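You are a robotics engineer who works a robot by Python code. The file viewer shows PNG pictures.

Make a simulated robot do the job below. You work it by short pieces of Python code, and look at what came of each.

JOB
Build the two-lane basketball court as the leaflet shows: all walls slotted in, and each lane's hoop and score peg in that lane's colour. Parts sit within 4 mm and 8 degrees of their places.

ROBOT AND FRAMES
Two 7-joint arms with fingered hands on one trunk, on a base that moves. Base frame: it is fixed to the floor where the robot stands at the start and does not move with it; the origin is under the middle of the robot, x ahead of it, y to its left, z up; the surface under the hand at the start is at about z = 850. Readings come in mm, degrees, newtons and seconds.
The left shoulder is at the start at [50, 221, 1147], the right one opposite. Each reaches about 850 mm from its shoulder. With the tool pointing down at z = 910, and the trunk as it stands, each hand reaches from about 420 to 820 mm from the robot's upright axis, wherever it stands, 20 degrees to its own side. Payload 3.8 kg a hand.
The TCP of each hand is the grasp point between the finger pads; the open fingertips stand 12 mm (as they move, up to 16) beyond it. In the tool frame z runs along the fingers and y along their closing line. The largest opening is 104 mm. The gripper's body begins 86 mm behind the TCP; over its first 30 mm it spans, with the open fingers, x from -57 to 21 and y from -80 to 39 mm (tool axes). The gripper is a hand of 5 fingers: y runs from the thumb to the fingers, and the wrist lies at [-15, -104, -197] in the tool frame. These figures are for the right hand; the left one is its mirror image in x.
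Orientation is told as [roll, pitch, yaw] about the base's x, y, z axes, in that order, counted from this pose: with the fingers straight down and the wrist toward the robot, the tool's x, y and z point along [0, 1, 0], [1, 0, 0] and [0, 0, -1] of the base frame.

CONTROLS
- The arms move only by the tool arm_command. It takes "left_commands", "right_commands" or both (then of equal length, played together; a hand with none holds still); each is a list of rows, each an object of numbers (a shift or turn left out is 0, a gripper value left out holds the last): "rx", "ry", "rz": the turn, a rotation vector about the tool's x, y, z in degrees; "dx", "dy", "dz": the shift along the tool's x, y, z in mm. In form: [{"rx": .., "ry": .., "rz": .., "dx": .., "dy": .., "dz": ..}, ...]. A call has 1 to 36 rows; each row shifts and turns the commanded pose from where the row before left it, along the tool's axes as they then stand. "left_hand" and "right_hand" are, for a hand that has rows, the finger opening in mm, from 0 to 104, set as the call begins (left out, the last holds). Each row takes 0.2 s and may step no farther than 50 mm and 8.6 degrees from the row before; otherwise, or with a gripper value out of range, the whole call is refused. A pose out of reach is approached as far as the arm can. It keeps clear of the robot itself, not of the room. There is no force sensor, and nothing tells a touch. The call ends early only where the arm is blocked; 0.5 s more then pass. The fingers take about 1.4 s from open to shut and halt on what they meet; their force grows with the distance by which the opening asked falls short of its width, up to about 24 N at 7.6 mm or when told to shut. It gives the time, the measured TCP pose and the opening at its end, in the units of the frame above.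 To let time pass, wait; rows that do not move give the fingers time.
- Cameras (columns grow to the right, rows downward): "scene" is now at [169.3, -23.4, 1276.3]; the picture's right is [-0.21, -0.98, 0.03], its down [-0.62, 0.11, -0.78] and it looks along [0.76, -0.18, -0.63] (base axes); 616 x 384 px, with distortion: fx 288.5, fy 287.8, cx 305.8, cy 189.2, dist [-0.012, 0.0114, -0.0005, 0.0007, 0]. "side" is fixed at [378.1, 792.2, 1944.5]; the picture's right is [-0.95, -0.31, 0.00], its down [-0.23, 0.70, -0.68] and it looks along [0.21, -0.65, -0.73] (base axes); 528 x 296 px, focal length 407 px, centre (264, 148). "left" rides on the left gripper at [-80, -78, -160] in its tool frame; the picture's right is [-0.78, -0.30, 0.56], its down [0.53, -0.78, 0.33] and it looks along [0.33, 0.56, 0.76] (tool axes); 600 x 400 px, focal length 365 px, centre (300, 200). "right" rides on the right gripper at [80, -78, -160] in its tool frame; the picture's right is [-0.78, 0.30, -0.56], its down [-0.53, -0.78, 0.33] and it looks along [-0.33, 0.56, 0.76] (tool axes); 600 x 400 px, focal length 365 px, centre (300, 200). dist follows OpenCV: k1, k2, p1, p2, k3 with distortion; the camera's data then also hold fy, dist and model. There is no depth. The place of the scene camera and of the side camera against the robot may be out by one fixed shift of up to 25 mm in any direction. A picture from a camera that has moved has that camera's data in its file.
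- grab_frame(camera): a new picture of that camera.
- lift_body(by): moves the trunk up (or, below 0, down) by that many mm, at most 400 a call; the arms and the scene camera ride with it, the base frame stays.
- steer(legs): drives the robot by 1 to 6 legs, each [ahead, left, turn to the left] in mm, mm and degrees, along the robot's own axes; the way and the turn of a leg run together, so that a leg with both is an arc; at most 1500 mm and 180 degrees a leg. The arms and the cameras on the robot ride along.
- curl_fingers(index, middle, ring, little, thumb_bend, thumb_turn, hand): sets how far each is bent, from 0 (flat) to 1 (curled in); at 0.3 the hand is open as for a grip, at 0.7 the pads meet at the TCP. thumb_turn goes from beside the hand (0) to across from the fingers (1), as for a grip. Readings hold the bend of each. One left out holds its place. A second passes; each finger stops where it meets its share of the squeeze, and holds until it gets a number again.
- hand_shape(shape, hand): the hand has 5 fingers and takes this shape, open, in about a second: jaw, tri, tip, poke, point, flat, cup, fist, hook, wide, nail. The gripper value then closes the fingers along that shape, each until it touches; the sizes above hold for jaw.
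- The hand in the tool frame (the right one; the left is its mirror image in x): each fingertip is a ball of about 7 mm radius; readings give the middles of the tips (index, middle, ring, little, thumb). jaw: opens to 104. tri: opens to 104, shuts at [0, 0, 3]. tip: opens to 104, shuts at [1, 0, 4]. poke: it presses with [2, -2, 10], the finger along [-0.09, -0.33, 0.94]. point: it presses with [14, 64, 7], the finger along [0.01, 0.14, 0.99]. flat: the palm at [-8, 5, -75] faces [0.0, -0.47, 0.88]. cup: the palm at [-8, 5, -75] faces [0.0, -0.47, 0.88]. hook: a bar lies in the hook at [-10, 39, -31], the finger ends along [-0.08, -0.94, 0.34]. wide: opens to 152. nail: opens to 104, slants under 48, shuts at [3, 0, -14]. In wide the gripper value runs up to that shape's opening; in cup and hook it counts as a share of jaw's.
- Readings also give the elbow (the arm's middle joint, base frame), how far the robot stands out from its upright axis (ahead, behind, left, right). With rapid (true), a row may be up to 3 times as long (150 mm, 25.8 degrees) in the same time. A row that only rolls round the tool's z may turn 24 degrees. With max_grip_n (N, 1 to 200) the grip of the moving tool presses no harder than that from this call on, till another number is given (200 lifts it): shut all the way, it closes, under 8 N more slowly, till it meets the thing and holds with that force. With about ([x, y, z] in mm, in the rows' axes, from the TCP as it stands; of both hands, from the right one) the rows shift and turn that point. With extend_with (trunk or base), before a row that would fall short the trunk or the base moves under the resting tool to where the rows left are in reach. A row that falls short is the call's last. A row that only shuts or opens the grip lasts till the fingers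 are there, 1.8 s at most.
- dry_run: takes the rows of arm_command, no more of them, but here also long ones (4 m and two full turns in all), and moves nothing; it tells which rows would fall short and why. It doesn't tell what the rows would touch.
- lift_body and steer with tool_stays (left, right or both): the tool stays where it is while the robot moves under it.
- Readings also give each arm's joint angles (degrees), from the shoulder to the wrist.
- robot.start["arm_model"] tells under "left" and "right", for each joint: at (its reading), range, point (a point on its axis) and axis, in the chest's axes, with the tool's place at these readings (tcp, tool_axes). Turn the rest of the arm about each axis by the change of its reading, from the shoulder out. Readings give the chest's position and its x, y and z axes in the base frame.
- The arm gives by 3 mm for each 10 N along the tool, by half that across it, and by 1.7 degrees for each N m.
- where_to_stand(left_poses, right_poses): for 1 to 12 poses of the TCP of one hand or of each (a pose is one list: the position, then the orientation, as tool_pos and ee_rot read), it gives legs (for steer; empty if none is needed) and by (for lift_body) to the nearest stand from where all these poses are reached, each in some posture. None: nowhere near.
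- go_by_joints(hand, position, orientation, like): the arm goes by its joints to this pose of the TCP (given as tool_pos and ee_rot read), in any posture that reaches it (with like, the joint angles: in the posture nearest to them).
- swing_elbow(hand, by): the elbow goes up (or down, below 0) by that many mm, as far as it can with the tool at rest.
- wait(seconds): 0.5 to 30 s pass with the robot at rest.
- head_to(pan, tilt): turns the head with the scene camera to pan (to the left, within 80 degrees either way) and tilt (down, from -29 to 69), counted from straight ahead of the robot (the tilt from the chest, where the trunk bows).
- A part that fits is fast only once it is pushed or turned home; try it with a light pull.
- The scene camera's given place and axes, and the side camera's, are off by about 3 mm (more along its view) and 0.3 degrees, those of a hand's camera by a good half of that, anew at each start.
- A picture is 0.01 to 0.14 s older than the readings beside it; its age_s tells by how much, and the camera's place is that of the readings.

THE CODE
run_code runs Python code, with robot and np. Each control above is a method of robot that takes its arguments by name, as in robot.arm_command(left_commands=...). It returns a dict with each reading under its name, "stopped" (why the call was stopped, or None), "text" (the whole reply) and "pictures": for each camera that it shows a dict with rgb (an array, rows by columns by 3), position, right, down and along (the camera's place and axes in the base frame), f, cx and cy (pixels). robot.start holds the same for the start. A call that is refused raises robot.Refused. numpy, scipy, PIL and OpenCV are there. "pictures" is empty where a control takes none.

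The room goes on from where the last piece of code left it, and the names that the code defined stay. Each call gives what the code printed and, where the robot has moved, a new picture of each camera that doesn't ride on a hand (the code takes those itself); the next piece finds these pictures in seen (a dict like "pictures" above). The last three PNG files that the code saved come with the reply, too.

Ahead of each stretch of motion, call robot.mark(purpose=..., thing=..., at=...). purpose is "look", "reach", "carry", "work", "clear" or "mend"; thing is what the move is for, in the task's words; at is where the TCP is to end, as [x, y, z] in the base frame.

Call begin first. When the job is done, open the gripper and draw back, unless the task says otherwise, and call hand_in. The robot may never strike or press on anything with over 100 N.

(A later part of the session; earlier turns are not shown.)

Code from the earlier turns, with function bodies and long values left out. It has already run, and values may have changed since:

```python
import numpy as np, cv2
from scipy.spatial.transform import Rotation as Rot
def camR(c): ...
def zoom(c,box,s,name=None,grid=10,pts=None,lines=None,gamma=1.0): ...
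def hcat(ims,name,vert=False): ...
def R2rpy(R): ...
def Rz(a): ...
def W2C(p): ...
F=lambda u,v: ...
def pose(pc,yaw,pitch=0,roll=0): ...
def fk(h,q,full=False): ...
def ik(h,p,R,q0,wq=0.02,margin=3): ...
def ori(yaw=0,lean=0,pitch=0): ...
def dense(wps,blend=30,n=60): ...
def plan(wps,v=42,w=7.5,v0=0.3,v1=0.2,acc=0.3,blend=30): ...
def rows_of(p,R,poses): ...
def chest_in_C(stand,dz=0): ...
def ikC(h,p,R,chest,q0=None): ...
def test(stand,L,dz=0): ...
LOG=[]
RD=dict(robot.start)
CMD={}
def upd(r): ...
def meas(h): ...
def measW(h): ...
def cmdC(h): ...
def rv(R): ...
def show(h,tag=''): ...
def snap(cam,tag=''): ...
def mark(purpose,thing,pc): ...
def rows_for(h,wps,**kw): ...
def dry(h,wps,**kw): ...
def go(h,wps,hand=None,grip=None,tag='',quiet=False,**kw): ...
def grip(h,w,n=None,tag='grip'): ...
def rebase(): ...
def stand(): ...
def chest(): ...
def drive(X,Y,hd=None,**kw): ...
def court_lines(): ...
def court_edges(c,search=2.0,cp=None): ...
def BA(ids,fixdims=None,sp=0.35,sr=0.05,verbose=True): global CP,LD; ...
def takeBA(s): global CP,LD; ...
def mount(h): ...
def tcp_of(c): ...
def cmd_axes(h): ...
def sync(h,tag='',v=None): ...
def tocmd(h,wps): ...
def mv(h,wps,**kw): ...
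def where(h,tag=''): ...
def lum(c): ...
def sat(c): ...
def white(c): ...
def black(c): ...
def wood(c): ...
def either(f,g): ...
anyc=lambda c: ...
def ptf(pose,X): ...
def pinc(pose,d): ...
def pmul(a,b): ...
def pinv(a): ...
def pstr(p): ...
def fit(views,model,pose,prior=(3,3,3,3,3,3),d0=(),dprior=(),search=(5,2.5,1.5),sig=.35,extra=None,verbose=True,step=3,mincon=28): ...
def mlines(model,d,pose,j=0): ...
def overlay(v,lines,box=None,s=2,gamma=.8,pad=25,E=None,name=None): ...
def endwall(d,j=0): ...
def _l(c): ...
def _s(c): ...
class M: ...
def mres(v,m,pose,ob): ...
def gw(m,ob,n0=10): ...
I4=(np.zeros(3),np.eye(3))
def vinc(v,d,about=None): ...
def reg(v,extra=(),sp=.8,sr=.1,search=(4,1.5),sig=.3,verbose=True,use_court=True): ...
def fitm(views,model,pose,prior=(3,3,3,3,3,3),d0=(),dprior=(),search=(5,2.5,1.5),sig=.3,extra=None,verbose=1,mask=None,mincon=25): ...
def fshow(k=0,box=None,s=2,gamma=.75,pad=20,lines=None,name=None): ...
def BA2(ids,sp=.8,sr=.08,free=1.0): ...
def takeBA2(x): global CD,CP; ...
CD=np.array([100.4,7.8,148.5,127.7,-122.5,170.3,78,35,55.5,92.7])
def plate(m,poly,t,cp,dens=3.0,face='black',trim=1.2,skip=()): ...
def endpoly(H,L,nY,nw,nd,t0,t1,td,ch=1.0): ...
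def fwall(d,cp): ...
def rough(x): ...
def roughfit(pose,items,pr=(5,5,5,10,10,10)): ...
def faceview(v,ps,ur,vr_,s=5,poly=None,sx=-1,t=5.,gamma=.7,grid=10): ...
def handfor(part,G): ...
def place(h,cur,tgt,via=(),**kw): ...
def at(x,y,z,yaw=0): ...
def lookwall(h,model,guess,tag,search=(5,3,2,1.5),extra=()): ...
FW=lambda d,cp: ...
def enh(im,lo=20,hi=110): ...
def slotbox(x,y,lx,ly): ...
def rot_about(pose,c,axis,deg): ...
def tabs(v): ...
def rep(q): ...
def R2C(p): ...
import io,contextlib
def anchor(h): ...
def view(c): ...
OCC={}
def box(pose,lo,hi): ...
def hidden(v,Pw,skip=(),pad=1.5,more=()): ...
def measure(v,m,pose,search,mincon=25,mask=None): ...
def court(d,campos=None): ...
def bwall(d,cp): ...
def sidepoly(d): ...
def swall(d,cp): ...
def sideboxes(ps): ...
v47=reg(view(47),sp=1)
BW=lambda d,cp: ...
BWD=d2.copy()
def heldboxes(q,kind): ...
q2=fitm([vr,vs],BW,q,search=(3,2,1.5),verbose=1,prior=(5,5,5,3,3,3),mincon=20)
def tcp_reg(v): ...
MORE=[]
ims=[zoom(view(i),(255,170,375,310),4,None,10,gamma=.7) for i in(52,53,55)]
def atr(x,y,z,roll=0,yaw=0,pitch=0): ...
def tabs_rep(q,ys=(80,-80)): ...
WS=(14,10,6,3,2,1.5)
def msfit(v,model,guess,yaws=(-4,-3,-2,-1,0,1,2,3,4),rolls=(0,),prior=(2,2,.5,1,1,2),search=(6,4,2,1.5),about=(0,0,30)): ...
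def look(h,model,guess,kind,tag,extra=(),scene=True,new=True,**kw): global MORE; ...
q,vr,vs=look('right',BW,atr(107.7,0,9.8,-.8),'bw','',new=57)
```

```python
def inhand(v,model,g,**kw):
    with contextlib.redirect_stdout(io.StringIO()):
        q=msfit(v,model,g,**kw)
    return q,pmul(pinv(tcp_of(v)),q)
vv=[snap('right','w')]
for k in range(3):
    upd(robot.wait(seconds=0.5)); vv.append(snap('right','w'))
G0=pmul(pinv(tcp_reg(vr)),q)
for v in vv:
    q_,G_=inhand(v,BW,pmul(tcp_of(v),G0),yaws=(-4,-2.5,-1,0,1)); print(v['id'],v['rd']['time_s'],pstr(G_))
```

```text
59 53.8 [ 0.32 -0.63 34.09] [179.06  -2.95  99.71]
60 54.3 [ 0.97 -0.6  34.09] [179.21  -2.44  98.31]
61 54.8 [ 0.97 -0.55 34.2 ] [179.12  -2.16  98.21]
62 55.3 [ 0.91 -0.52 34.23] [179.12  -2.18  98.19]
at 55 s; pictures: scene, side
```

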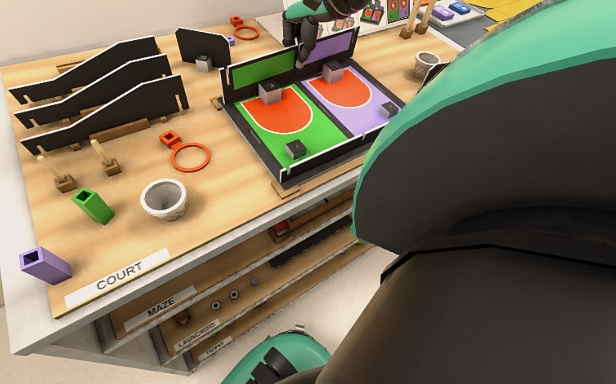

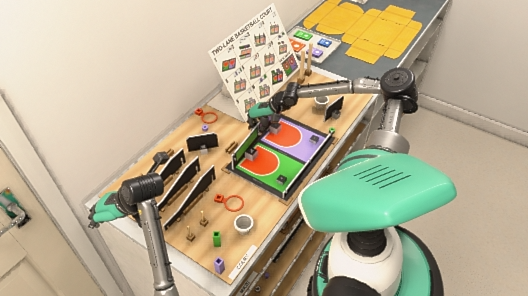

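```python
v=reg(view(62),sp=1.2,verbose=False); q,_=inhand(v,BW,pmul(tcp_reg(v),G_),yaws=(0,)); print(pstr(q))
place('right',q,atr(107.7,0,10.3,-.8,1.0),v=1.5,w=1.2,grip=8)
vv=[snap('right','w')]
for k in range(2):
    upd(robot.wait(seconds=0.5)); vv.append(snap('right','w'))
print(RD['right_bend'],RD['right_fingertips'])
for v in vv:
    q_,G_=inhand(v,BW,pmul(tcp_of(v),G0),yaws=(-4,-2.5,-1,0,1,2.5)); print(v['id'],v['rd']['time_s'],pstr(G_))
```

```text
[107.22   1.03   9.75] [0.21 0.08 4.47]
 r at [106.2  -1.5  43.8] rpy [-0.1 -2.   9.4] | meas-cmd [ 0.4 -1.3  0.6] [ 0.13  0.08 -0.02] w 0.2 t 57.0 
[0.69, 0.7, 0.71, 0.71, 0.7, 1.0] [[5.2, 7.2, 5.6], [-11.2, 7.5, 3.0], [-28.0, 3.7, 0.2], [-42.5, 3.1, -11.7], [-1.1, -8.6, 3.8]]
63 57.0 [-1.32  0.26 34.03] [178.81   1.89  95.41]
64 57.5 [-1.34  0.37 34.02] [178.77   2.12  95.41]
65 58.0 [-1.35  0.38 34.03] [178.75   2.14  95.42]
at 58 s; pictures: scene, side
```

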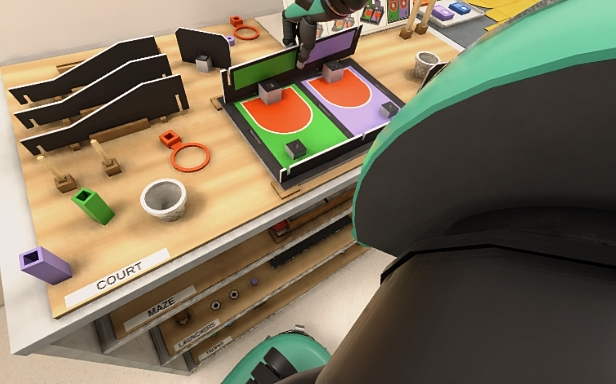

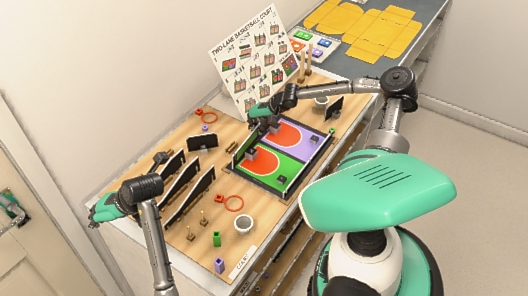

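```python
v=reg(view(65),sp=1.2,verbose=False); q,_=inhand(v,BW,pmul(tcp_reg(v),G_),yaws=(0,)); print(pstr(q))
place('right',q,atr(107.7,0,10.3,-.8,0),v=1.5,w=1.2)
q,vr,vs=look('right',BW,atr(107.7,0,10.3,-.8),'bw','bw near3'); tabs_rep(q)
```

```text
[108.75  -1.81  11.29] [-1.33 -4.06  3.79]
 r at [106.9   0.5  42.4] rpy [0.8 2.  5.9] | meas-cmd [-0.2 -1.1  0.1] [0.11 0.08 0.24] w 0.2 t 59.8 
reg #66 right [ 0.84  1.03  1.73 -0.15 -0.02 -0.04] sd [0.4  0.59 0.21 0.14 0.1  0.05] n [114] rms 0.26
   score 209 fit [107.52   1.04  10.09] [-0.7  -0.57  0.79]  sd [0.11 0.06 0.25 0.15 0.07 0.07] n [240]
   in hand [-0.52  1.   34.39] [178.78   2.5   94.93] tcp-cmd [ 0.56 -0.38  2.17]
   with scene: fit [107.61   1.06  10.06] [-0.55 -0.64  0.86]  sd [0.07 0.04 0.1  0.05 0.07 0.03] n [241, 386]
   tabs [[106.51, 80.93, 1.11], [108.69, -79.04, 3.08]]
at 60 s; pictures: scene, side
```

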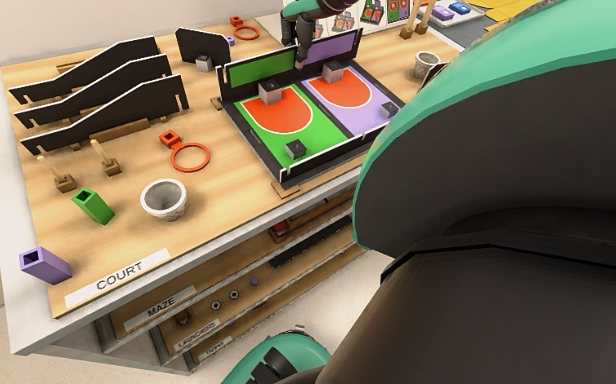

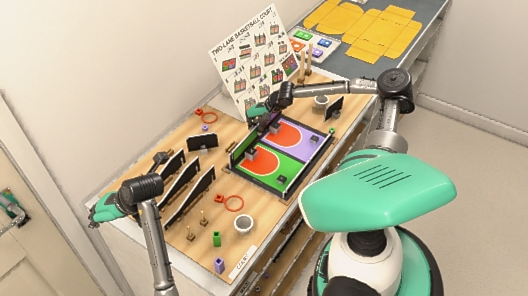

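```python
place('right',look.q2,atr(107.7,0,9.8,-.7,0),v=1,w=.6)
q,vr,vs=look('right',BW,atr(107.7,0,9.8,-.7),'bw','bw near4',yaws=(-2,-1,0,1,2)); tabs_rep(q)
```

```text
r at [106.2   0.8  42.6] rpy [0.9 2.6 4.8] | meas-cmd [-1.3  0.3  0.5] [ 0.31  0.05 -0.01] w 0.2 t 60.9 
reg #68 right [ 1.44  1.29  1.86 -0.32 -0.02 -0.12] sd [0.39 0.62 0.21 0.15 0.1  0.05] n [108] rms 0.22
   score 204 fit [107.52   1.2    8.98] [-0.84  0.24 -0.26]  sd [0.11 0.06 0.25 0.15 0.07 0.07] n [237]
   in hand [-0.57  0.98 34.39] [178.68   2.48  94.97] tcp-cmd [0.61 0.8  1.32]
   with scene: fit [107.62   1.19   8.91] [-0.67  0.19 -0.17]  sd [0.06 0.04 0.09 0.05 0.07 0.03] n [237, 389]
   tabs [[107.85, 81.07, -0.19], [107.13, -78.91, 2.16]]
at 61 s; pictures: scene, side
```

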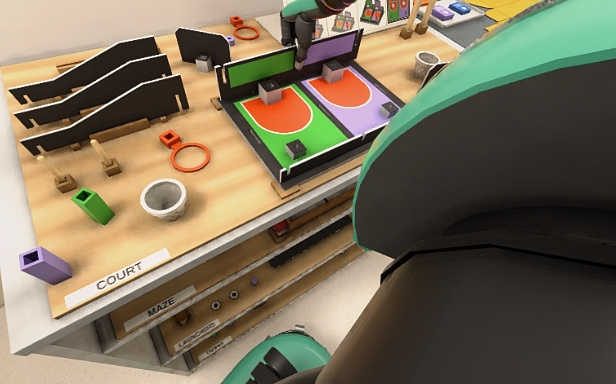

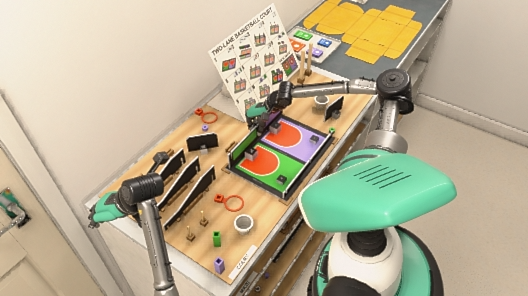

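```python
p,R=cmdC('right'); go('right',[(p+[.1,-1.2,.2],R)],v=1,w=.6)
q,vr,vs=look('right',BW,atr(107.7,0,9.1,-.7),'bw','bw near5',yaws=(-1,0,1)); tabs_rep(q)
```

```text
r at [108.2  -0.7  41.6] rpy [0.8 2.6 4.8] | meas-cmd [ 0.6 -0.1 -0.7] [ 0.22  0.04 -0.  ] w 0.2 t 62.0 
reg #70 right [ 0.22  0.99  2.52 -0.   -0.01  0.02] sd [0.39 0.34 0.46 0.09 0.1  0.04] n [106] rms 0.20
   score 203 fit [107.62  -0.93  10.5 ] [-0.75  0.19 -0.09]  sd [0.11 0.06 0.25 0.15 0.07 0.07] n [239]
   in hand [-0.63  1.01 34.41] [178.63   2.48  94.91] tcp-cmd [ 0.55 -0.15  2.66]
   with scene: fit [107.75  -0.93  10.16] [-0.6   0.24  0.  ]  sd [0.06 0.04 0.1  0.05 0.07 0.03] n [240, 391]
   tabs [[107.71, 78.95, 1.46], [107.48, -81.03, 3.55]]
at 62 s; pictures: scene, side
```

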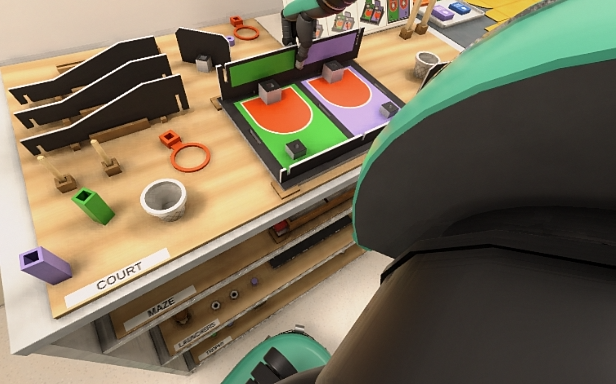

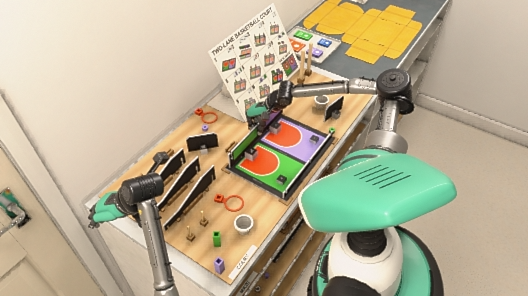

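```python
MORE=heldboxes(q,'bw')
for i in(66,68,70):
  for se in((4,1.5),(8,5,3,1.5)):
    v=reg(view(i),sp=1.2,search=se,verbose=False); m=court(CD,v['position']); ob=measure(v,m,I4,1.5); r=mres(v,m,I4,ob); g=m.g[ob[0]]
    qq=pmul(tcp_reg(v),pmul(pinv(tcp_reg(vr)),q))
    print(i,v['dx'].round(2),pstr(qq),' '.join('%d:%d/%.2f'%(k,(g==k).sum(),np.median(r[g==k])) for k in np.unique(g)))
MORE=[]
for i in(67,69,71):
    v=reg(view(i),sp=2.5,sr=.15,search=(8,4,1.5),verbose=False); fitm([v],BW,atr(107.7,0,10,-.7),search=(5,3,1.5),prior=(.2,2,.3,.2,.3,.5))
```

```text
66 [ 0.84  1.03  1.73 -0.15 -0.02 -0.04] [107.54   0.93  10.07] [-0.86 -0.56  0.8 ] 0:27/0.04 2:16/0.37 3:1/0.02 5:1/-0.18 6:1/-0.74 7:1/-0.89 8:16/-0.16 11:18/0.05 13:14/0.29 17:12/-0.13 18:3/-0.51
66 [ 0.84  1.03  1.72 -0.15 -0.02 -0.04] [107.54   0.94  10.06] [-0.86 -0.56  0.81] 0:27/0.05 2:16/0.37 3:1/0.02 5:1/-0.19 6:2/-0.72 7:1/-0.88 8:16/-0.16 11:18/0.04 13:14/0.30 17:12/-0.13 18:2/-0.51
68 [ 1.44  1.29  1.86 -0.32 -0.02 -0.12] [107.55   1.14   8.97] [-0.89  0.24 -0.2 ] 0:27/0.01 2:16/0.35 3:1/0.06 5:1/-0.17 6:1/-0.72 8:16/-0.15 11:19/-0.02 13:14/0.28 17:12/-0.12 18:3/-0.64
68 [ 1.43  1.29  1.92 -0.31 -0.02 -0.13] [107.53   1.15   9.01] [-0.89  0.24 -0.2 ] 0:27/0.01 2:16/0.36 3:1/-0.03 5:1/-0.16 6:1/-0.90 7:1/-0.89 8:16/-0.14 11:19/-0.01 13:14/0.29 17:12/-0.11 18:2/-0.63
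70 [ 0.22  0.99  2.52 -0.   -0.01  0.02] [107.62  -0.93  10.5 ] [-0.75  0.19 -0.09] 0:27/0.00 2:16/0.38 5:2/-0.08 8:16/-0.05 11:19/0.02 13:14/0.33 17:12/-0.06 18:1/-0.57
70 [ 0.71  2.27  1.04 -0.42 -0.   -0.11] [107.94  -1.27   9.55] [-1.17  0.2  -0.22] 0:27/0.01 2:16/0.37 5:1/-0.14 8:16/-0.16 11:20/0.02 13:14/0.30 17:12/-0.11 18:1/-0.64
fit [108.27   0.68   9.97] [-0.47 -0.86  0.93]  sd [0.47 0.32 0.29 0.09 0.29 0.1 ] n [390]
fit [107.76   1.14   9.22] [-0.53 -0.15 -0.02]  sd [0.22 0.23 0.24 0.07 0.24 0.08] n [390]
fit [108.1   -1.3    9.99] [-0.63 -0.07  0.07]  sd [0.43 0.3  0.28 0.08 0.21 0.09] n [388]
at 62 s; pictures: none, as the robot has not moved
```

```python
mark('work','back wall',(107.6,0,32))
p,R=cmdC('right'); go('right',[(p+[0,.2,-2.0],R,.2),(p+[0,1.3,-2.8],R)],v=.8,w=.6)
q,vr,vs=look('right',BW,atr(107.7,0,7.5,-.6),'bw','bw in1',yaws=(-1,0,1),prior=(2,2,1,1,1,2)); tabs_rep(look.q2)
```

```text
r at [108.4  -0.9  39.8] rpy [0.8 2.6 4.8] | meas-cmd [ 0.8 -1.6  0.3] [ 0.22  0.04 -0.  ] w 0.2 t 63.5 
reg #72 right [ 0.5   0.42  3.75  0.   -0.02 -0.  ] sd [0.4  0.33 0.46 0.09 0.1  0.04] n [105] rms 0.23
   score 205 fit [108.12   0.29   8.05] [-0.59  0.33 -0.03]  sd [0.11 0.06 0.25 0.15 0.07 0.07] n [239]
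   in hand [-0.59  0.94 34.42] [178.71   2.34  94.83] tcp-cmd [ 1.12 -0.31  3.  ]
   with scene: fit [108.23   0.29   7.71] [-0.47  0.38  0.04]  sd [0.07 0.05 0.1  0.05 0.07 0.03] n [240, 376]
   tabs [[108.11, 80.22, -0.95], [108.24, -79.77, 0.37]]
at 64 s; pictures: scene, side
```

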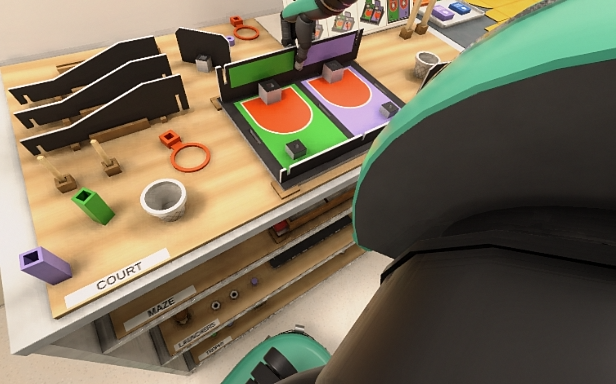

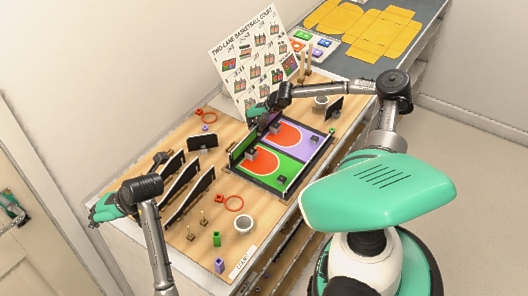

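```python
p,R=cmdC('right'); go('right',[(p+[-.35,-.1,-.5],R,.1),(p+[-.35,-.1,-3.2],R)],v=1,w=.6)
q,vr,vs=look('right',BW,atr(107.8,0,5,-.5),'bw','bw in2',yaws=(-1,0,1),prior=(2,2,2,1,1,2)); tabs_rep(look.q2)
```

```text
r at [107.8   0.8  35.5] rpy [0.8 2.6 4.8] | meas-cmd [ 0.6  0.2 -0.8] [ 0.22  0.04 -0.  ] w 0.2 t 65.0 
reg #74 right [ 0.17 -0.23  2.96 -0.01 -0.01 -0.02] sd [0.38 0.32 0.45 0.09 0.1  0.04] n [109] rms 0.22
   score 202 fit [107.41   0.61   4.53] [-0.14 -0.09 -0.07]  sd [0.11 0.06 0.24 0.15 0.07 0.07] n [235]
   in hand [-0.8   1.27 34.18] [179.23   2.78  94.89] tcp-cmd [0.42 0.33 2.47]
   with scene: fit [107.59   0.65   4.  ] [ 0.1  -0.02  0.05]  sd [0.07 0.05 0.11 0.06 0.07 0.03] n [237, 356]
   tabs [[107.52, 80.66, -3.86], [107.67, -79.34, -4.13]]
at 65 s; pictures: scene, side
```

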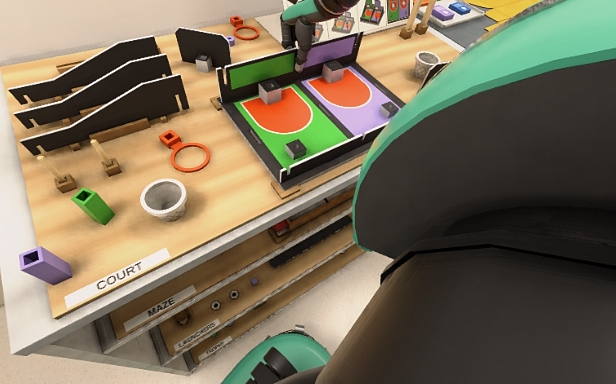

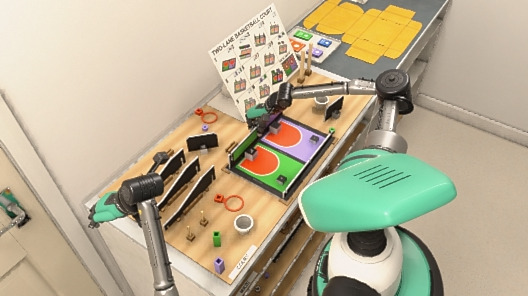

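```python
p,R=cmdC('right'); go('right',[(p+[0,-.2,-6.3],R)],v=2.5,w=.6)
q,vr,vs=look('right',BW,atr(107.7,0.3,0,0),'bw','bw home',yaws=(0,),prior=(2,2,2,1,1,2)); tabs_rep(look.q2)
assert look.q2[0][2]<1.0
mark('clear','back wall',(107,0,110))
grip('right',30,tag='open')
p,R=cmdC('right')
mark('reach','side wall',(125,324,32))
go('right',[(p+[0,0,85],ori(5),25),((120,290,120),ori(5),40),((125,324,88),ori(5))],v=38)
BWpose=at(107.7,.3,0); OCC['bw']=(len(LOG),[box(BWpose,(-2.5,-168,0),(2.5,168,70))])
vs=reg(snap('scene','bw done'),sp=2.5,sr=.15,search=(8,4,1.5))
SKIP=['bw']; fitm([vs],BW,BWpose,prior=(.3,1,.3,.2,3,.5)); SKIP=[]
v=snap('right','s1 hover'); print(tcp_of(v)[0])
SWD=np.array([69.8,29.7,121.0,120.5,107.25,2.8,-59,58,-22.3,17.6,8,35,15])
SW=lambda d,cp:swall(SWD,cp)
q=fitm([v],SW,at(124.5,346.3,-1.5),prior=(3,3,1.5,.2,.5,.5),search=(8,4,2))
fshow(0,box=(0,0,600,400),s=1.5,name='z1.png')
```

```text
r at [108.3   0.5  31.9] rpy [0.7 2.5 4.8] | meas-cmd [1.  0.1 1.9] [ 0.12 -0.07  0.  ] w 0.2 t 66.4 
reg #76 right [ 1.83  1.04  2.23  0.01 -0.02 -0.05] sd [0.41 0.33 0.45 0.1  0.11 0.04] n [100] rms 0.21
   score 190 fit [107.51   0.16   0.6 ] [-0.11  0.23 -0.06]  sd [0.11 0.06 0.24 0.15 0.07 0.07] n [224]
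   in hand [-0.79  0.98 33.74] [179.31   2.32  94.87] tcp-cmd [0.7  0.13 4.39]
   with scene: fit [107.69   0.21   0.12] [0.14 0.25 0.06]  sd [0.06 0.05 0.11 0.06 0.07 0.03] n [223, 355]
   tabs [[107.58, 80.22, -7.69], [107.74, -79.78, -8.08]]
open r at [107.5   0.3  30.4] rpy [0.8 2.6 4.8] | meas-cmd [ 0.3 -0.1  0.4] [ 0.22  0.04 -0.  ] w 31.3 t 67.8 
   tips [[5.9, 21.9, 3.8], [-11.5, 22.0, 3.3], [-28.1, 22.1, -0.3], [-42.5, 23.7, -12.0], [0.1, -22.8, 3.3]] [0.59, 0.59, 0.59, 0.59, 0.58, 1.0]
 r at [122.9 323.6  87.2] rpy [ 0.2 -0.1  5. ] | meas-cmd [-2.1 -0.4 -0.8] [ 0.21 -0.08  0.04] w 31.6 t 71.1 
reg #78 scene [-1.93 -2.41 -0.78 -0.    0.06 -0.04] sd [1.84 0.96 1.31 0.12 0.14 0.11] n [165] rms 0.10
fit [103.17   1.02  -0.15] [0.36 3.96 0.41]  sd [0.64 0.42 0.4  0.11 0.44 0.14] n [273]
[123.88 324.3   89.03]
fit [123.55 347.27  -1.03] [-1.39  2.14 -1.31]  sd [0.15 0.2  0.35 0.3  0.15 0.13] n [168]
at 71 s; pictures: scene, side, z1.png
```

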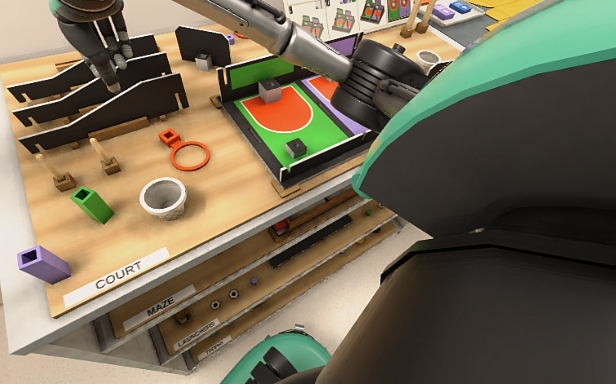

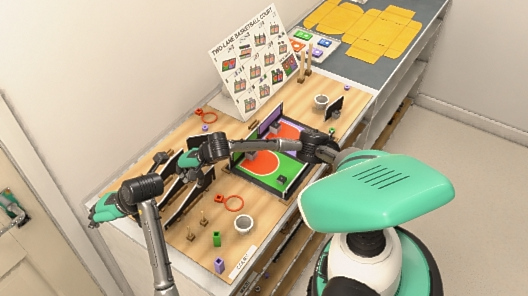

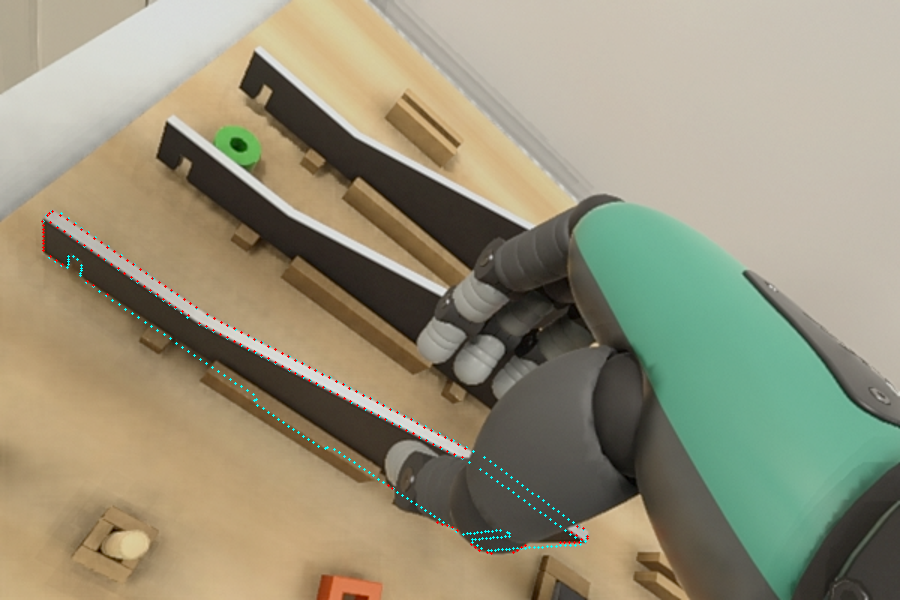

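```python
q,d_=fitm([v,v47],swall,at(124.5,346.3,-1.5),prior=(3,3,1.0,.1,.3,.3),d0=SWD,dprior=[2,2,1,1,.1,.1,4,4,.1,.1,.1,1,1],search=(6,4,2,1.5),verbose=2)
hcat([faceview(vv_,at(q[0][0],q[0][1],q[0][2]),(-130,130),(-12,76),4,sidepoly(d_)) for vv_ in(v,v47)],'z1.png',True)
```

```text
fit [126.68 346.88   2.19] [-0.46  0.19 -0.28] d [ 64.9   23.43 123.2  121.62 106.31   1.42 -66.37  57.45 -22.3   17.6    8.    30.06   9.18] sd [0.17 0.1  0.44 0.25 0.19 0.08 0.57 0.38 0.2  0.15 0.12 0.07 0.9  0.66 0.1  0.1  0.1  0.62 0.51] n [168, 199]
  #79 4:9/-0.1 8:8/-0.5 13:9/-0.1 14:22/-0.3 15:22/0.2 16:37/-0.3 17:38/-0.0 18:3/0.0 19:1/0.4 20:13/-0.1 21:3/0.0 22:3/-0.1
  #47 1:9/-0.1 2:2/-0.0 3:9/-0.1 4:9/0.4 8:7/0.1 9:5/0.1 10:2/-0.0 11:4/0.1 13:9/1.2 14:22/-0.1 15:22/0.2 16:39/0.1 17:39/0.1 18:2/0.8 20:17/0.1 21:2/1.4
at 71 s; pictures: z1.png
```

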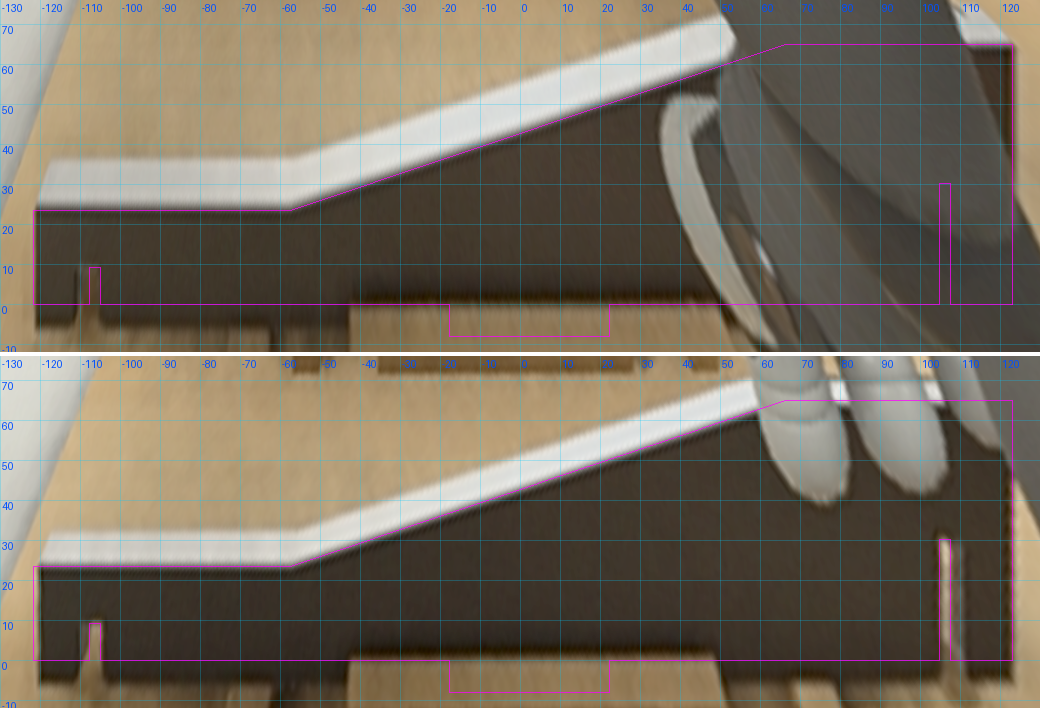

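```python
go('right',[((125.5,324.3,31.5),ori(5))],v=22)
grip('right',0,8)
mark('carry','side wall',(22,-155,32))
p,R=cmdC('right')
go('right',[(p+[0,0,40],R,10),(p+[-8,-5,95],R)],v=28)
print(RD['right_fingertips'])
v=snap('right','s1 lifted')
g=pmul(tcp_of(v),pmul(pinv((p,R)),at(125.5,346.5,-2.5)))
q=msfit(v,SW,g,yaws=(-4,-2,0,2,4),prior=(2,2,1,2,3,2),search=(10,6,4,2,1.5))
print('in hand',pstr(pmul(pinv(tcp_of(v)),q)))
a=fshow(0,box=(0,0,520,400),s=1.5); b=faceview(v,q,(-130,130),(-12,76),4,sidepoly(SWD)); hcat([a,b],'z1.png')
```

```text
r at [125.2 324.3  32. ] rpy [ 0.2 -0.1  5. ] | meas-cmd [-0.3 -0.   0.5] [ 0.21 -0.08  0.04] w 31.6 t 72.7 
grip r at [125.2 324.2  32.2] rpy [ 0.2 -0.1  5. ] | meas-cmd [-0.3 -0.1  0.7] [ 0.21 -0.08  0.04] w 2.3 t 74.4 
   tips [[5.6, 5.6, 4.5], [-11.5, 6.2, 3.1], [-27.3, 3.9, 0.9], [-43.2, 5.2, -12.4], [-0.3, -11.8, 2.9]] [0.7, 0.7, 0.71, 0.71, 0.67, 1.0]
 r at [116.6 318.9 126.5] rpy [ 0.2 -0.1  5. ] | meas-cmd [-0.9 -0.4  0. ] [ 0.21 -0.08  0.04] w 2.0 t 76.3 
[[5.6, 5.6, 4.5], [-11.1, 4.7, 3.0], [-27.6, 1.5, 1.6], [-42.9, 3.1, -12.6], [-0.5, -10.6, 3.2]]
   score 155 fit [114.96 341.22  93.48] [-0.5  -0.88 -3.08]  sd [0.1  0.17 0.2  0.18 0.07 0.09] n [198]
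in hand [21.33  1.09 33.4 ] [179.24   0.81  98.11]
at 76 s; pictures: scene, side, z1.png
```

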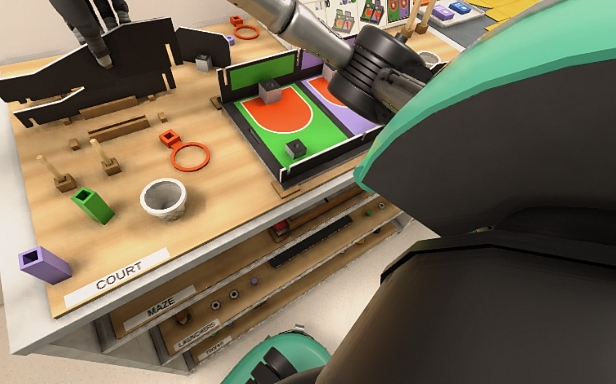

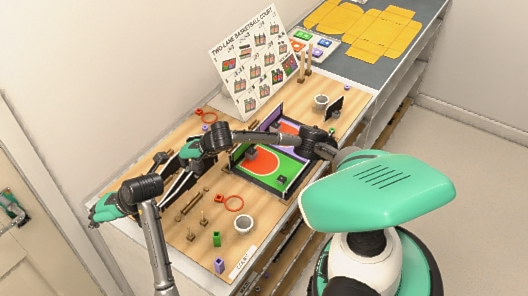

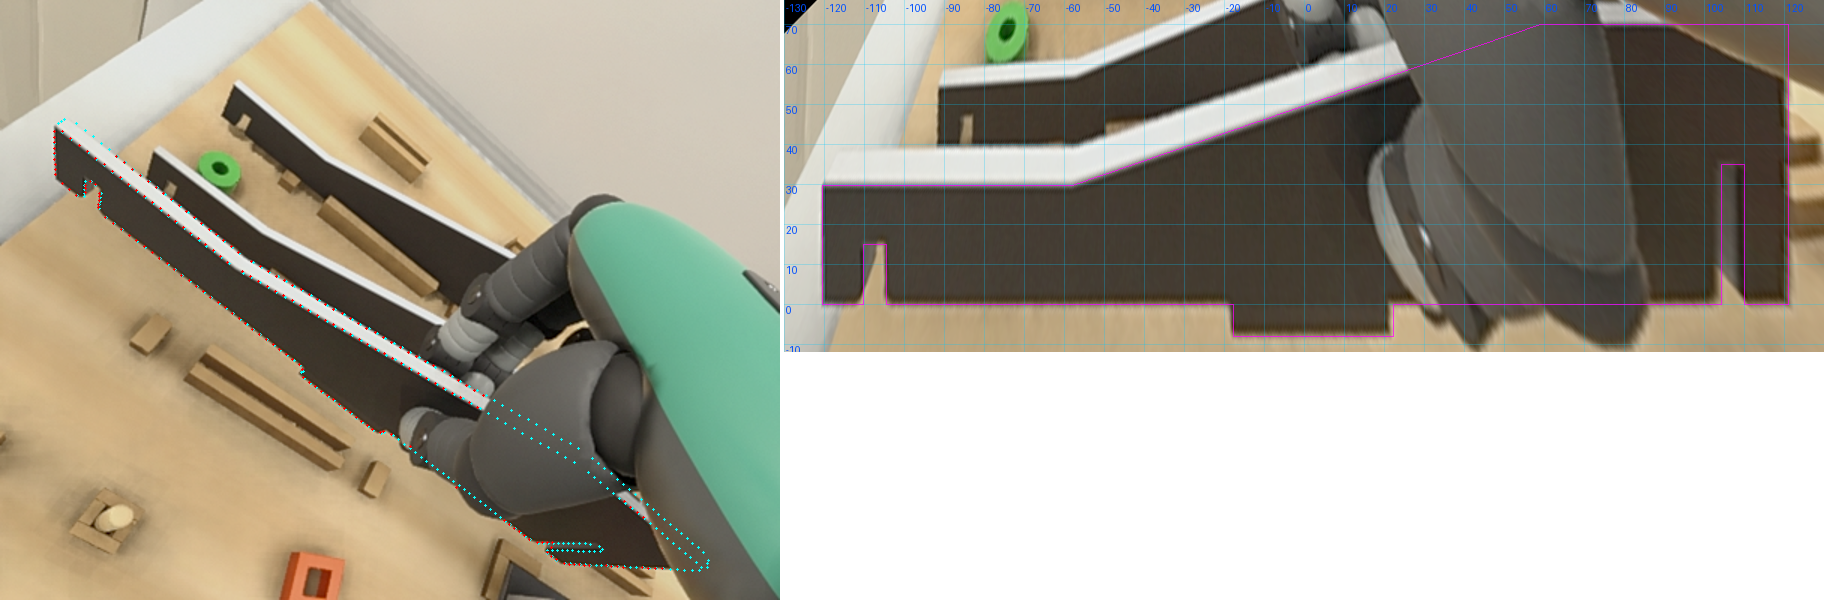

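```python
q,SWD=fitm([v],swall,q,prior=(3,3,3,3,3,3),d0=SWD,dprior=[.15,.15,1,1,.03,.2,2,2,1,1,.1,1,1],search=(3,2,1.5),verbose=2)
G=pmul(pinv(tcp_of(v)),q); print('in hand',pstr(G))
hcat([faceview(v,q,(-125,-95),(-4,20),14,sidepoly(SWD),grid=5),faceview(v,q,(92,124),(-4,20),14,sidepoly(SWD),grid=5,gamma=.5)],'z1.png')
G=(G[0]-[0,0,1.5],G[1])
wp=[handfor(at(40,130,100,45),G)+(120,),handfor(at(0.4,-154.85,96,90),G)+(15,),handfor(at(0.4,-154.85,77,90),G)]
ps_=dry('right',wp+[handfor(at(0.4,-154.85,0,90),G)]); print(R2rpy(wp[-1][1]),wp[-1][0])
```

```text
fit [115.48 341.84  92.29] [-0.82 -0.62 -3.2 ] d [ 69.8   29.87 122.6  120.5  107.25   2.58 -63.04  57.36 -22.43  17.58   7.82  35.    15.4 ] sd [0.13 0.21 0.29 0.3  0.11 0.13 0.14 0.22 0.28 0.1  0.03 0.06 0.99 0.64 0.29 0.3  0.19 1.   0.29] n [198]
  #80 0:3/0.0 1:1/-0.4 3:4/-0.0 4:10/-0.0 5:2/-0.0 6:13/0.1 7:1/0.0 8:28/-0.1 9:5/0.1 10:2/0.0 11:3/0.0 12:3/-0.1 13:9/-0.0 14:22/-0.2 15:17/0.1 16:29/-0.1 17:29/0.1 18:4/-0.0 20:13/-0.0
in hand [21.9   1.66 34.59] [178.92   0.54  98.23]
18 rows: every row is in reach
[ 1.15  0.38 98.24] [  22.93 -153.04  109.66]
at 76 s; pictures: scene, side, z1.png
```

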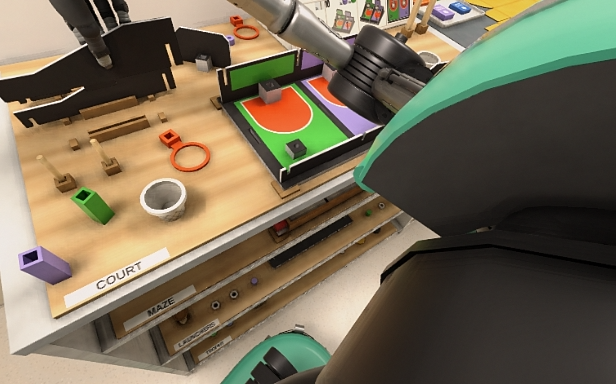

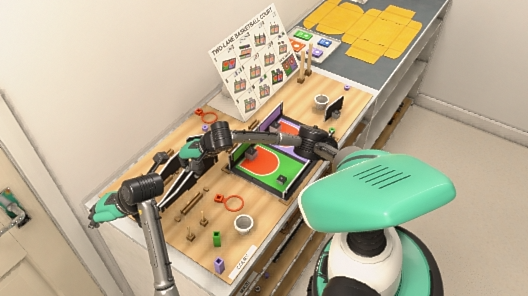

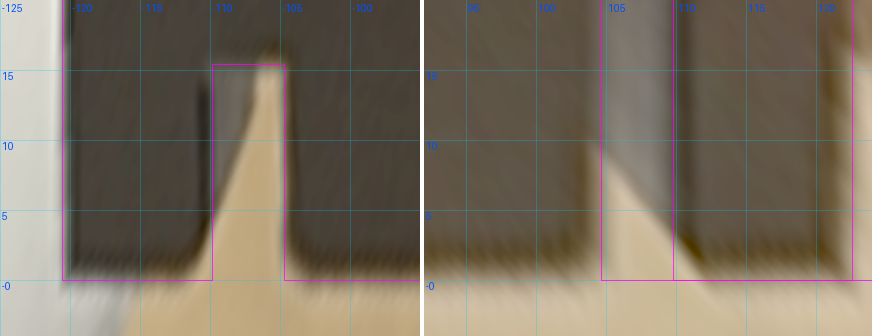

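```python
go('right',wp,v=34,w=6.5,v0=.2,v1=.12,acc=.2); print(RD['right_joint angles'],W2C(RD['right_elbow']))
def fixedwalls(): 
    a=bwall(BWD,np.array([-50,0,200.])); a.skip=['bw']; a.fixed=True
    return [(a,BWpose)]
def notch_rep(q): print('   back notch',ptf(q,(0,-107.25,0)).round(2),'its top',ptf(q,(0,-107.25,35)).round(2),'front',ptf(q,(0,107.25,0)).round(2),'tab',ptf(q,(0,-2.4,-8)).round(2))
q,vr,vs=look('right',SW,pmul(cmdC('right'),G),'sw','s1 over',prior=(2,2,1,1,1,2)); notch_rep(q)
a=fshow(0,box=(0,0,600,400),s=1.7,gamma=.6,lines=[[(105.2,y,69.8) for y in(-168,-100)],[(110.2,y,69.8) for y in(-168,-100)]]); a.save('z1.png')
```

```text
r at [  21.6 -153.8  107.8] rpy [ 1.3  0.2 98.3] | meas-cmd [-1.4 -0.7 -1.8] [0.16 0.18 0.1 ] w 2.0 t 81.1 
[-25.5, 103.7, 14.4, 43.6, 142.6, -106.5, -121.1] [-222.99  -82.34  323.31]
reg #81 right [ 3.33  2.5   1.4  -0.05  0.06  0.02] sd [0.43 0.15 0.26 0.04 0.07 0.03] n [447] rms 0.26
   score 180 fit [   3.16 -154.26   76.08] [-0.4   0.59 89.07]  sd [0.09 0.04 0.11 0.06 0.11 0.05] n [200]
   in hand [21.19  1.59 35.13] [178.18  -0.13  99.39] tcp-cmd [2.29 0.59 1.01]
   with scene: fit [   3.06 -154.27   76.15] [-0.54  0.54 89.  ]  sd [0.06 0.04 0.06 0.06 0.06 0.03] n [199, 161]
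   back notch [ 110.39 -156.     76.83] its top [ 110.16 -155.64  111.82] front [-104.07 -152.52   75.34] tab [   5.62 -154.38   68.1 ]
at 81 s; pictures: scene, side, z1.png
```

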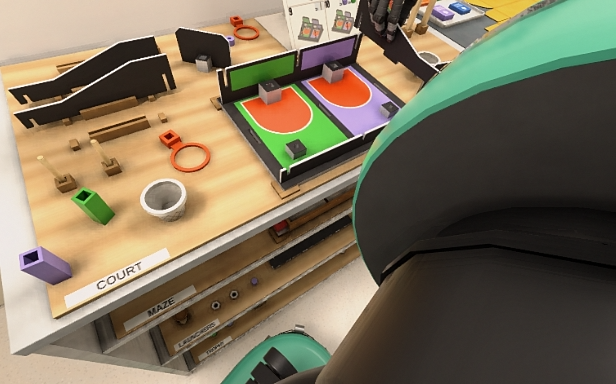

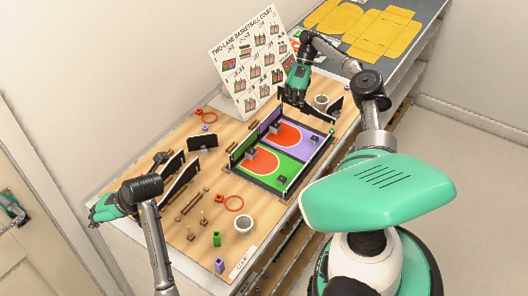

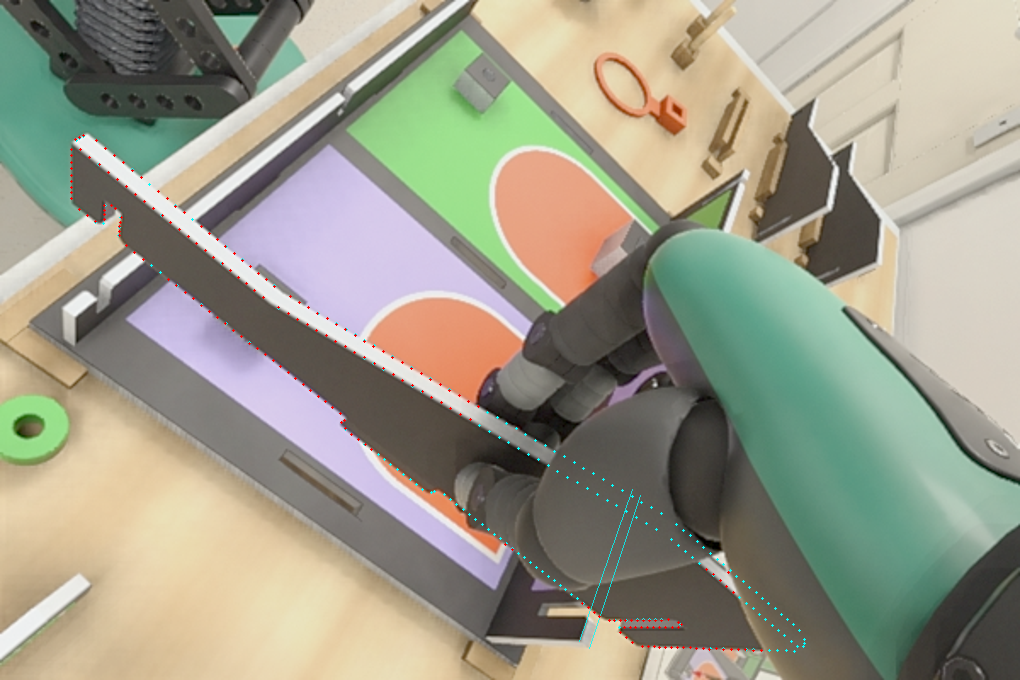

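```python
qc=look.q2
Gc=pmul(pinv((vr['position'],camR(vr).T)),qc)
MORE=heldboxes(qc,'sw'); _m=measure
def BA3(ids,held):
    """as BA2, with what the hand holds masked"""
    global measure
    def mm(v,m,pose,search,mincon=25,mask=None):
        global MORE
        MORE=held.get(v['id'],[]); return _m(v,m,pose,search,mincon,mask)
    measure=mm
    try:
        with contextlib.redirect_stdout(io.StringIO()) as f_: xx=BA2(ids,sp=.9,free=0.02)
    finally: measure=_m
    print('\n'.join(l[:90] for l in f_.getvalue().split('\n') if 'scene' not in l and 'side' not in l and not l.startswith('CD'))); return xx
HELD={81:heldboxes(qc,'sw'),53:heldboxes(at(108.8,0,13),'bw'),66:heldboxes(at(107.6,1,10),'bw')}
xx=BA3([0,1,2,3,4,5,6,7,16,20,38,44,53,66,81],HELD); MORE=[]
keepC={h:cmdC(h) for h in CMD}
takeBA2(xx)
MORE=heldboxes(qc,'sw'); vr=reg(view(81),sp=1.2); MORE=[]
SKIP=['bw']; fitm([vr],BW,BWpose,prior=(.2,1,.1,.1,2,.3),verbose=2); SKIP=[]
place('right',qc,at(0.45,-154.75,72.5,90),v=2.5,w=.8)
q,vr,vs=look('right',SW,at(0.45,-154.75,72.5,90),'sw','s1 near',prior=(2,2,1,1,1,2),yaws=(-2,-1,0,1,2)); notch_rep(look.q2)
zoom(view(81),(0,320,70,400),6,'z1.png',0)
```

```text
CP [ 622.44 -158.74  871.5   -15.46] +- [1.14 1.1  1.47 0.1 ]
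[[-0.08  1.16 -1.86  0.1   0.06 -0.18]
 [ 0.31 -0.75  1.03  0.19  0.13 -0.06]
 [10.57 -2.99 13.16  0.18 -0.09  0.04]
 [-8.99 -7.51 16.53 -0.17  0.45  0.03]]
0 left start [ 0.04  0.05  0.11  0.01 -0.01  0.01] 272
1 right start [ 0.04  0.14  0.24  0.02 -0.01 -0.  ] 416
4 left S1 [-0.49 -0.12 -0.25 -0.01  0.05 -0.03] 57
5 right S1 [ 0.06 -0.05 -0.24 -0.01 -0.    0.02] 542
16 right fw over [ 1.   -0.11  0.46 -0.03 -0.08 -0.06] 298
20 right fw nearer [ 0.47  0.06  0.53  0.03 -0.07 -0.02] 245
38 right fw in9 [ 1.05  0.08  0.34  0.01 -0.06  0.01] 233
44 right fw done [ 0.27 -0.52  0.56 -0.11 -0.03 -0.05] 355
53 right bw over [ 0.93 -0.01  0.33 -0.01 -0.05  0.09] 119
66 right bw near3 [ 1.05  0.09  0.55  0.01 -0.05 -0.01] 111
81 right s1 over [ 1.33  1.9   0.41  0.06 -0.24 -0.08] 448

reg #81 right [ 3.06  2.51  1.03 -0.06  0.03 -0.  ] sd [0.39 0.15 0.25 0.04 0.06 0.03] n [449] rms 0.19
fit [107.77   0.37  -0.77] [-0.02  0.38  0.06]  sd [0.19 0.21 0.34 0.07 0.18 0.05] n [153]
  #81 8:3/-0.2 9:20/0.2 11:3/-0.1 12:8/-2.5 15:2/0.2 16:18/0.2 17:18/-0.0 24:7/-0.2 27:10/0.9 28:3/-0.2 29:2/0.3 30:23/0.1 32:13/-0.1 34:12/-0.2 35:5/0.2 36:1/0.5 38:5/0.4
 r at [  20.4 -154.3  106.4] rpy [ 1.6 -0.2 99.2] | meas-cmd [-0.2 -0.8  0.4] [-0.04 -0.   -0.09] w 2.0 t 82.4 
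reg #83 right [ 2.52  1.16  1.93 -0.02  0.05 -0.08] sd [0.42 0.14 0.24 0.04 0.07 0.03] n [440] rms 0.19
   score 181 fit [   0.57 -154.76   72.48] [-0.11  0.29 89.8 ]  sd [0.09 0.04 0.11 0.07 0.11 0.05] n [199]
   in hand [21.17  1.56 34.95] [178.19  -0.15  99.39] tcp-cmd [2.08 0.63 0.76]
   with scene: fit [   0.44 -154.76   72.52] [-0.26  0.24 89.73]  sd [0.06 0.04 0.07 0.06 0.06 0.03] n [200, 156]
   back notch [ 107.69 -155.27   73.02] its top [ 107.53 -155.12  108.02] front [-106.8  -154.25   72.03] tab [   2.88 -154.8    64.53]
at 82 s; pictures: scene, side, z1.png
```

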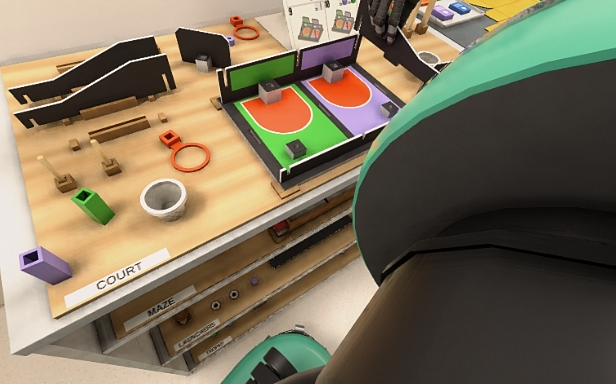

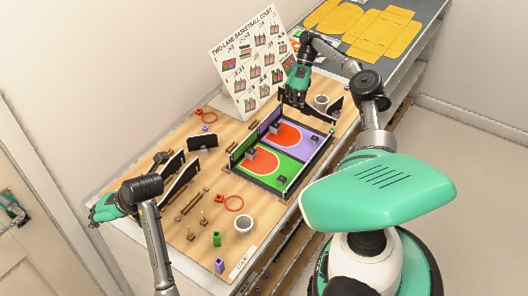

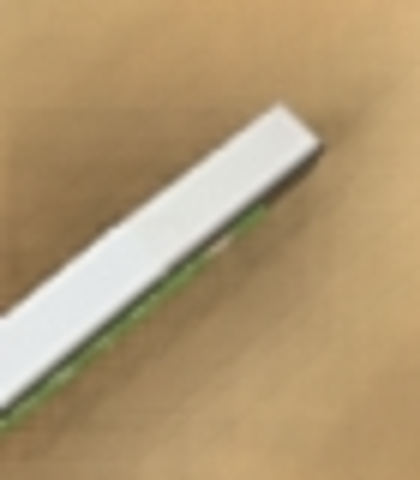

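```python
mark('work','side wall',(22,-155,32))
place('right',look.q2,at(0.5,-154.7,38,90),via=[at(0.6,-154.7,64,90)],v=6,w=.8,v0=.2,acc=.2)
q,vr,vs=look('right',SW,at(0.45,-154.75,38,90),'sw','s1 mid',prior=(2,2,1,1,1,2),yaws=(-2,-1,0,1,2)); notch_rep(look.q2)
fshow(0,box=(0,0,600,400),s=1.4,gamma=.6,name='z1.png')
```

```text
r at [  20.5 -152.8   70.5] rpy [ 1.9 -0.5 99.7] | meas-cmd [-0.3  0.6 -0.9] [-0.04  0.08  0.13] w 1.0 t 84.7 
reg #85 right [ 2.94  0.83  2.49 -0.04  0.04  0.03] sd [0.32 0.12 0.24 0.04 0.06 0.03] n [400] rms 0.16
   score 162 fit [   0.96 -153.6    37.46] [-0.21 -0.64 89.35]  sd [0.09 0.05 0.11 0.06 0.11 0.06] n [178]
   in hand [20.65  2.36 35.35] [177.58   0.57 100.34] tcp-cmd [2.19 0.96 0.57]
   with scene: fit [   0.86 -153.59   37.42] [-0.31 -0.65 89.29]  sd [0.07 0.04 0.08 0.06 0.07 0.04] n [178, 124]
   back notch [ 108.1  -154.92   37.99] its top [ 107.91 -155.31   72.99] front [-106.38 -152.26   36.85] tab [   3.3  -153.53   29.43]
at 85 s; pictures: scene, side, z1.png
```

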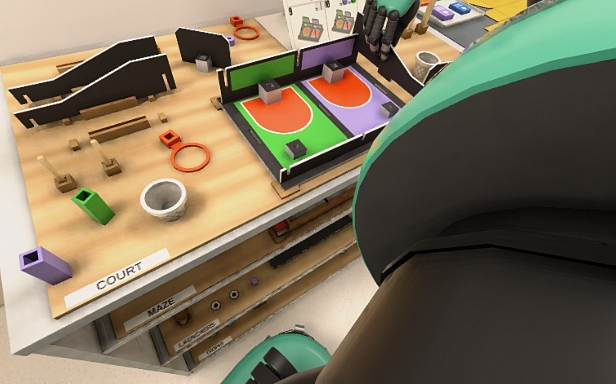

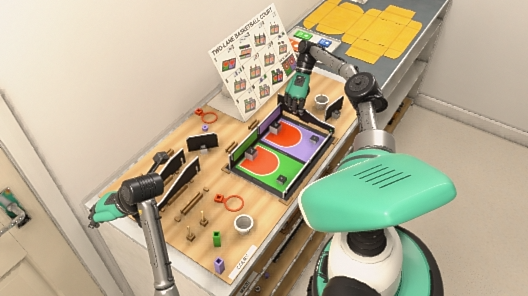

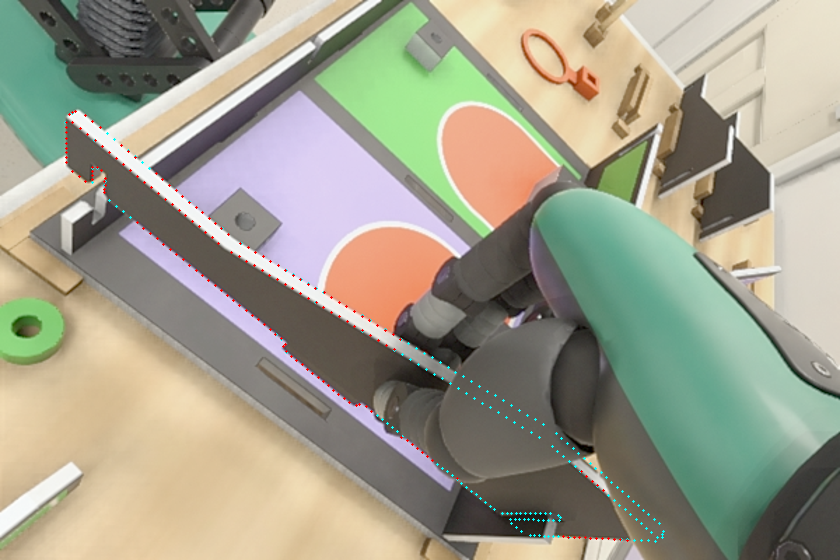

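```python
place('right',look.q2,at(0.55,-154.75,18,90),via=[at(0.6,-154.7,35.5,90)],v=4,w=.5,v0=.2,acc=.2,blend=1)
q,vr,vs=look('right',SW,at(0.45,-154.75,18,90),'sw','s1 low',prior=(2,2,1,1,1,2),yaws=(-2,-1,0,1,2)); notch_rep(look.q2)
```

```text
r at [  20.1 -153.5   50.9] rpy [  2.5  -0.3 100.2] | meas-cmd [-0.7  0.5 -1. ] [ 0.31  0.33 -0.07] w 1.1 t 87.2 
reg #87 right [ 4.09  1.34  2.37  0.   -0.01  0.  ] sd [0.27 0.19 0.3  0.04 0.06 0.03] n [285] rms 0.13
   score 127 fit [   0.52 -154.97   18.29] [ 0.3   0.46 90.15]  sd [0.2  0.07 0.17 0.06 0.19 0.1 ] n [137]
   in hand [21.    1.95 35.24] [177.78  -0.17 100.07] tcp-cmd [2.33 1.   0.68]
   with scene: fit [   0.67 -155.09   18.58] [ 0.35  0.45 90.18]  sd [0.09 0.05 0.09 0.06 0.08 0.05] n [136, 96]
   back notch [ 107.92 -154.76   17.93] its top [ 108.13 -154.49   52.93] front [-106.58 -155.43   19.24] tab [   3.02 -155.15   10.57]
at 87 s; pictures: scene, side
```

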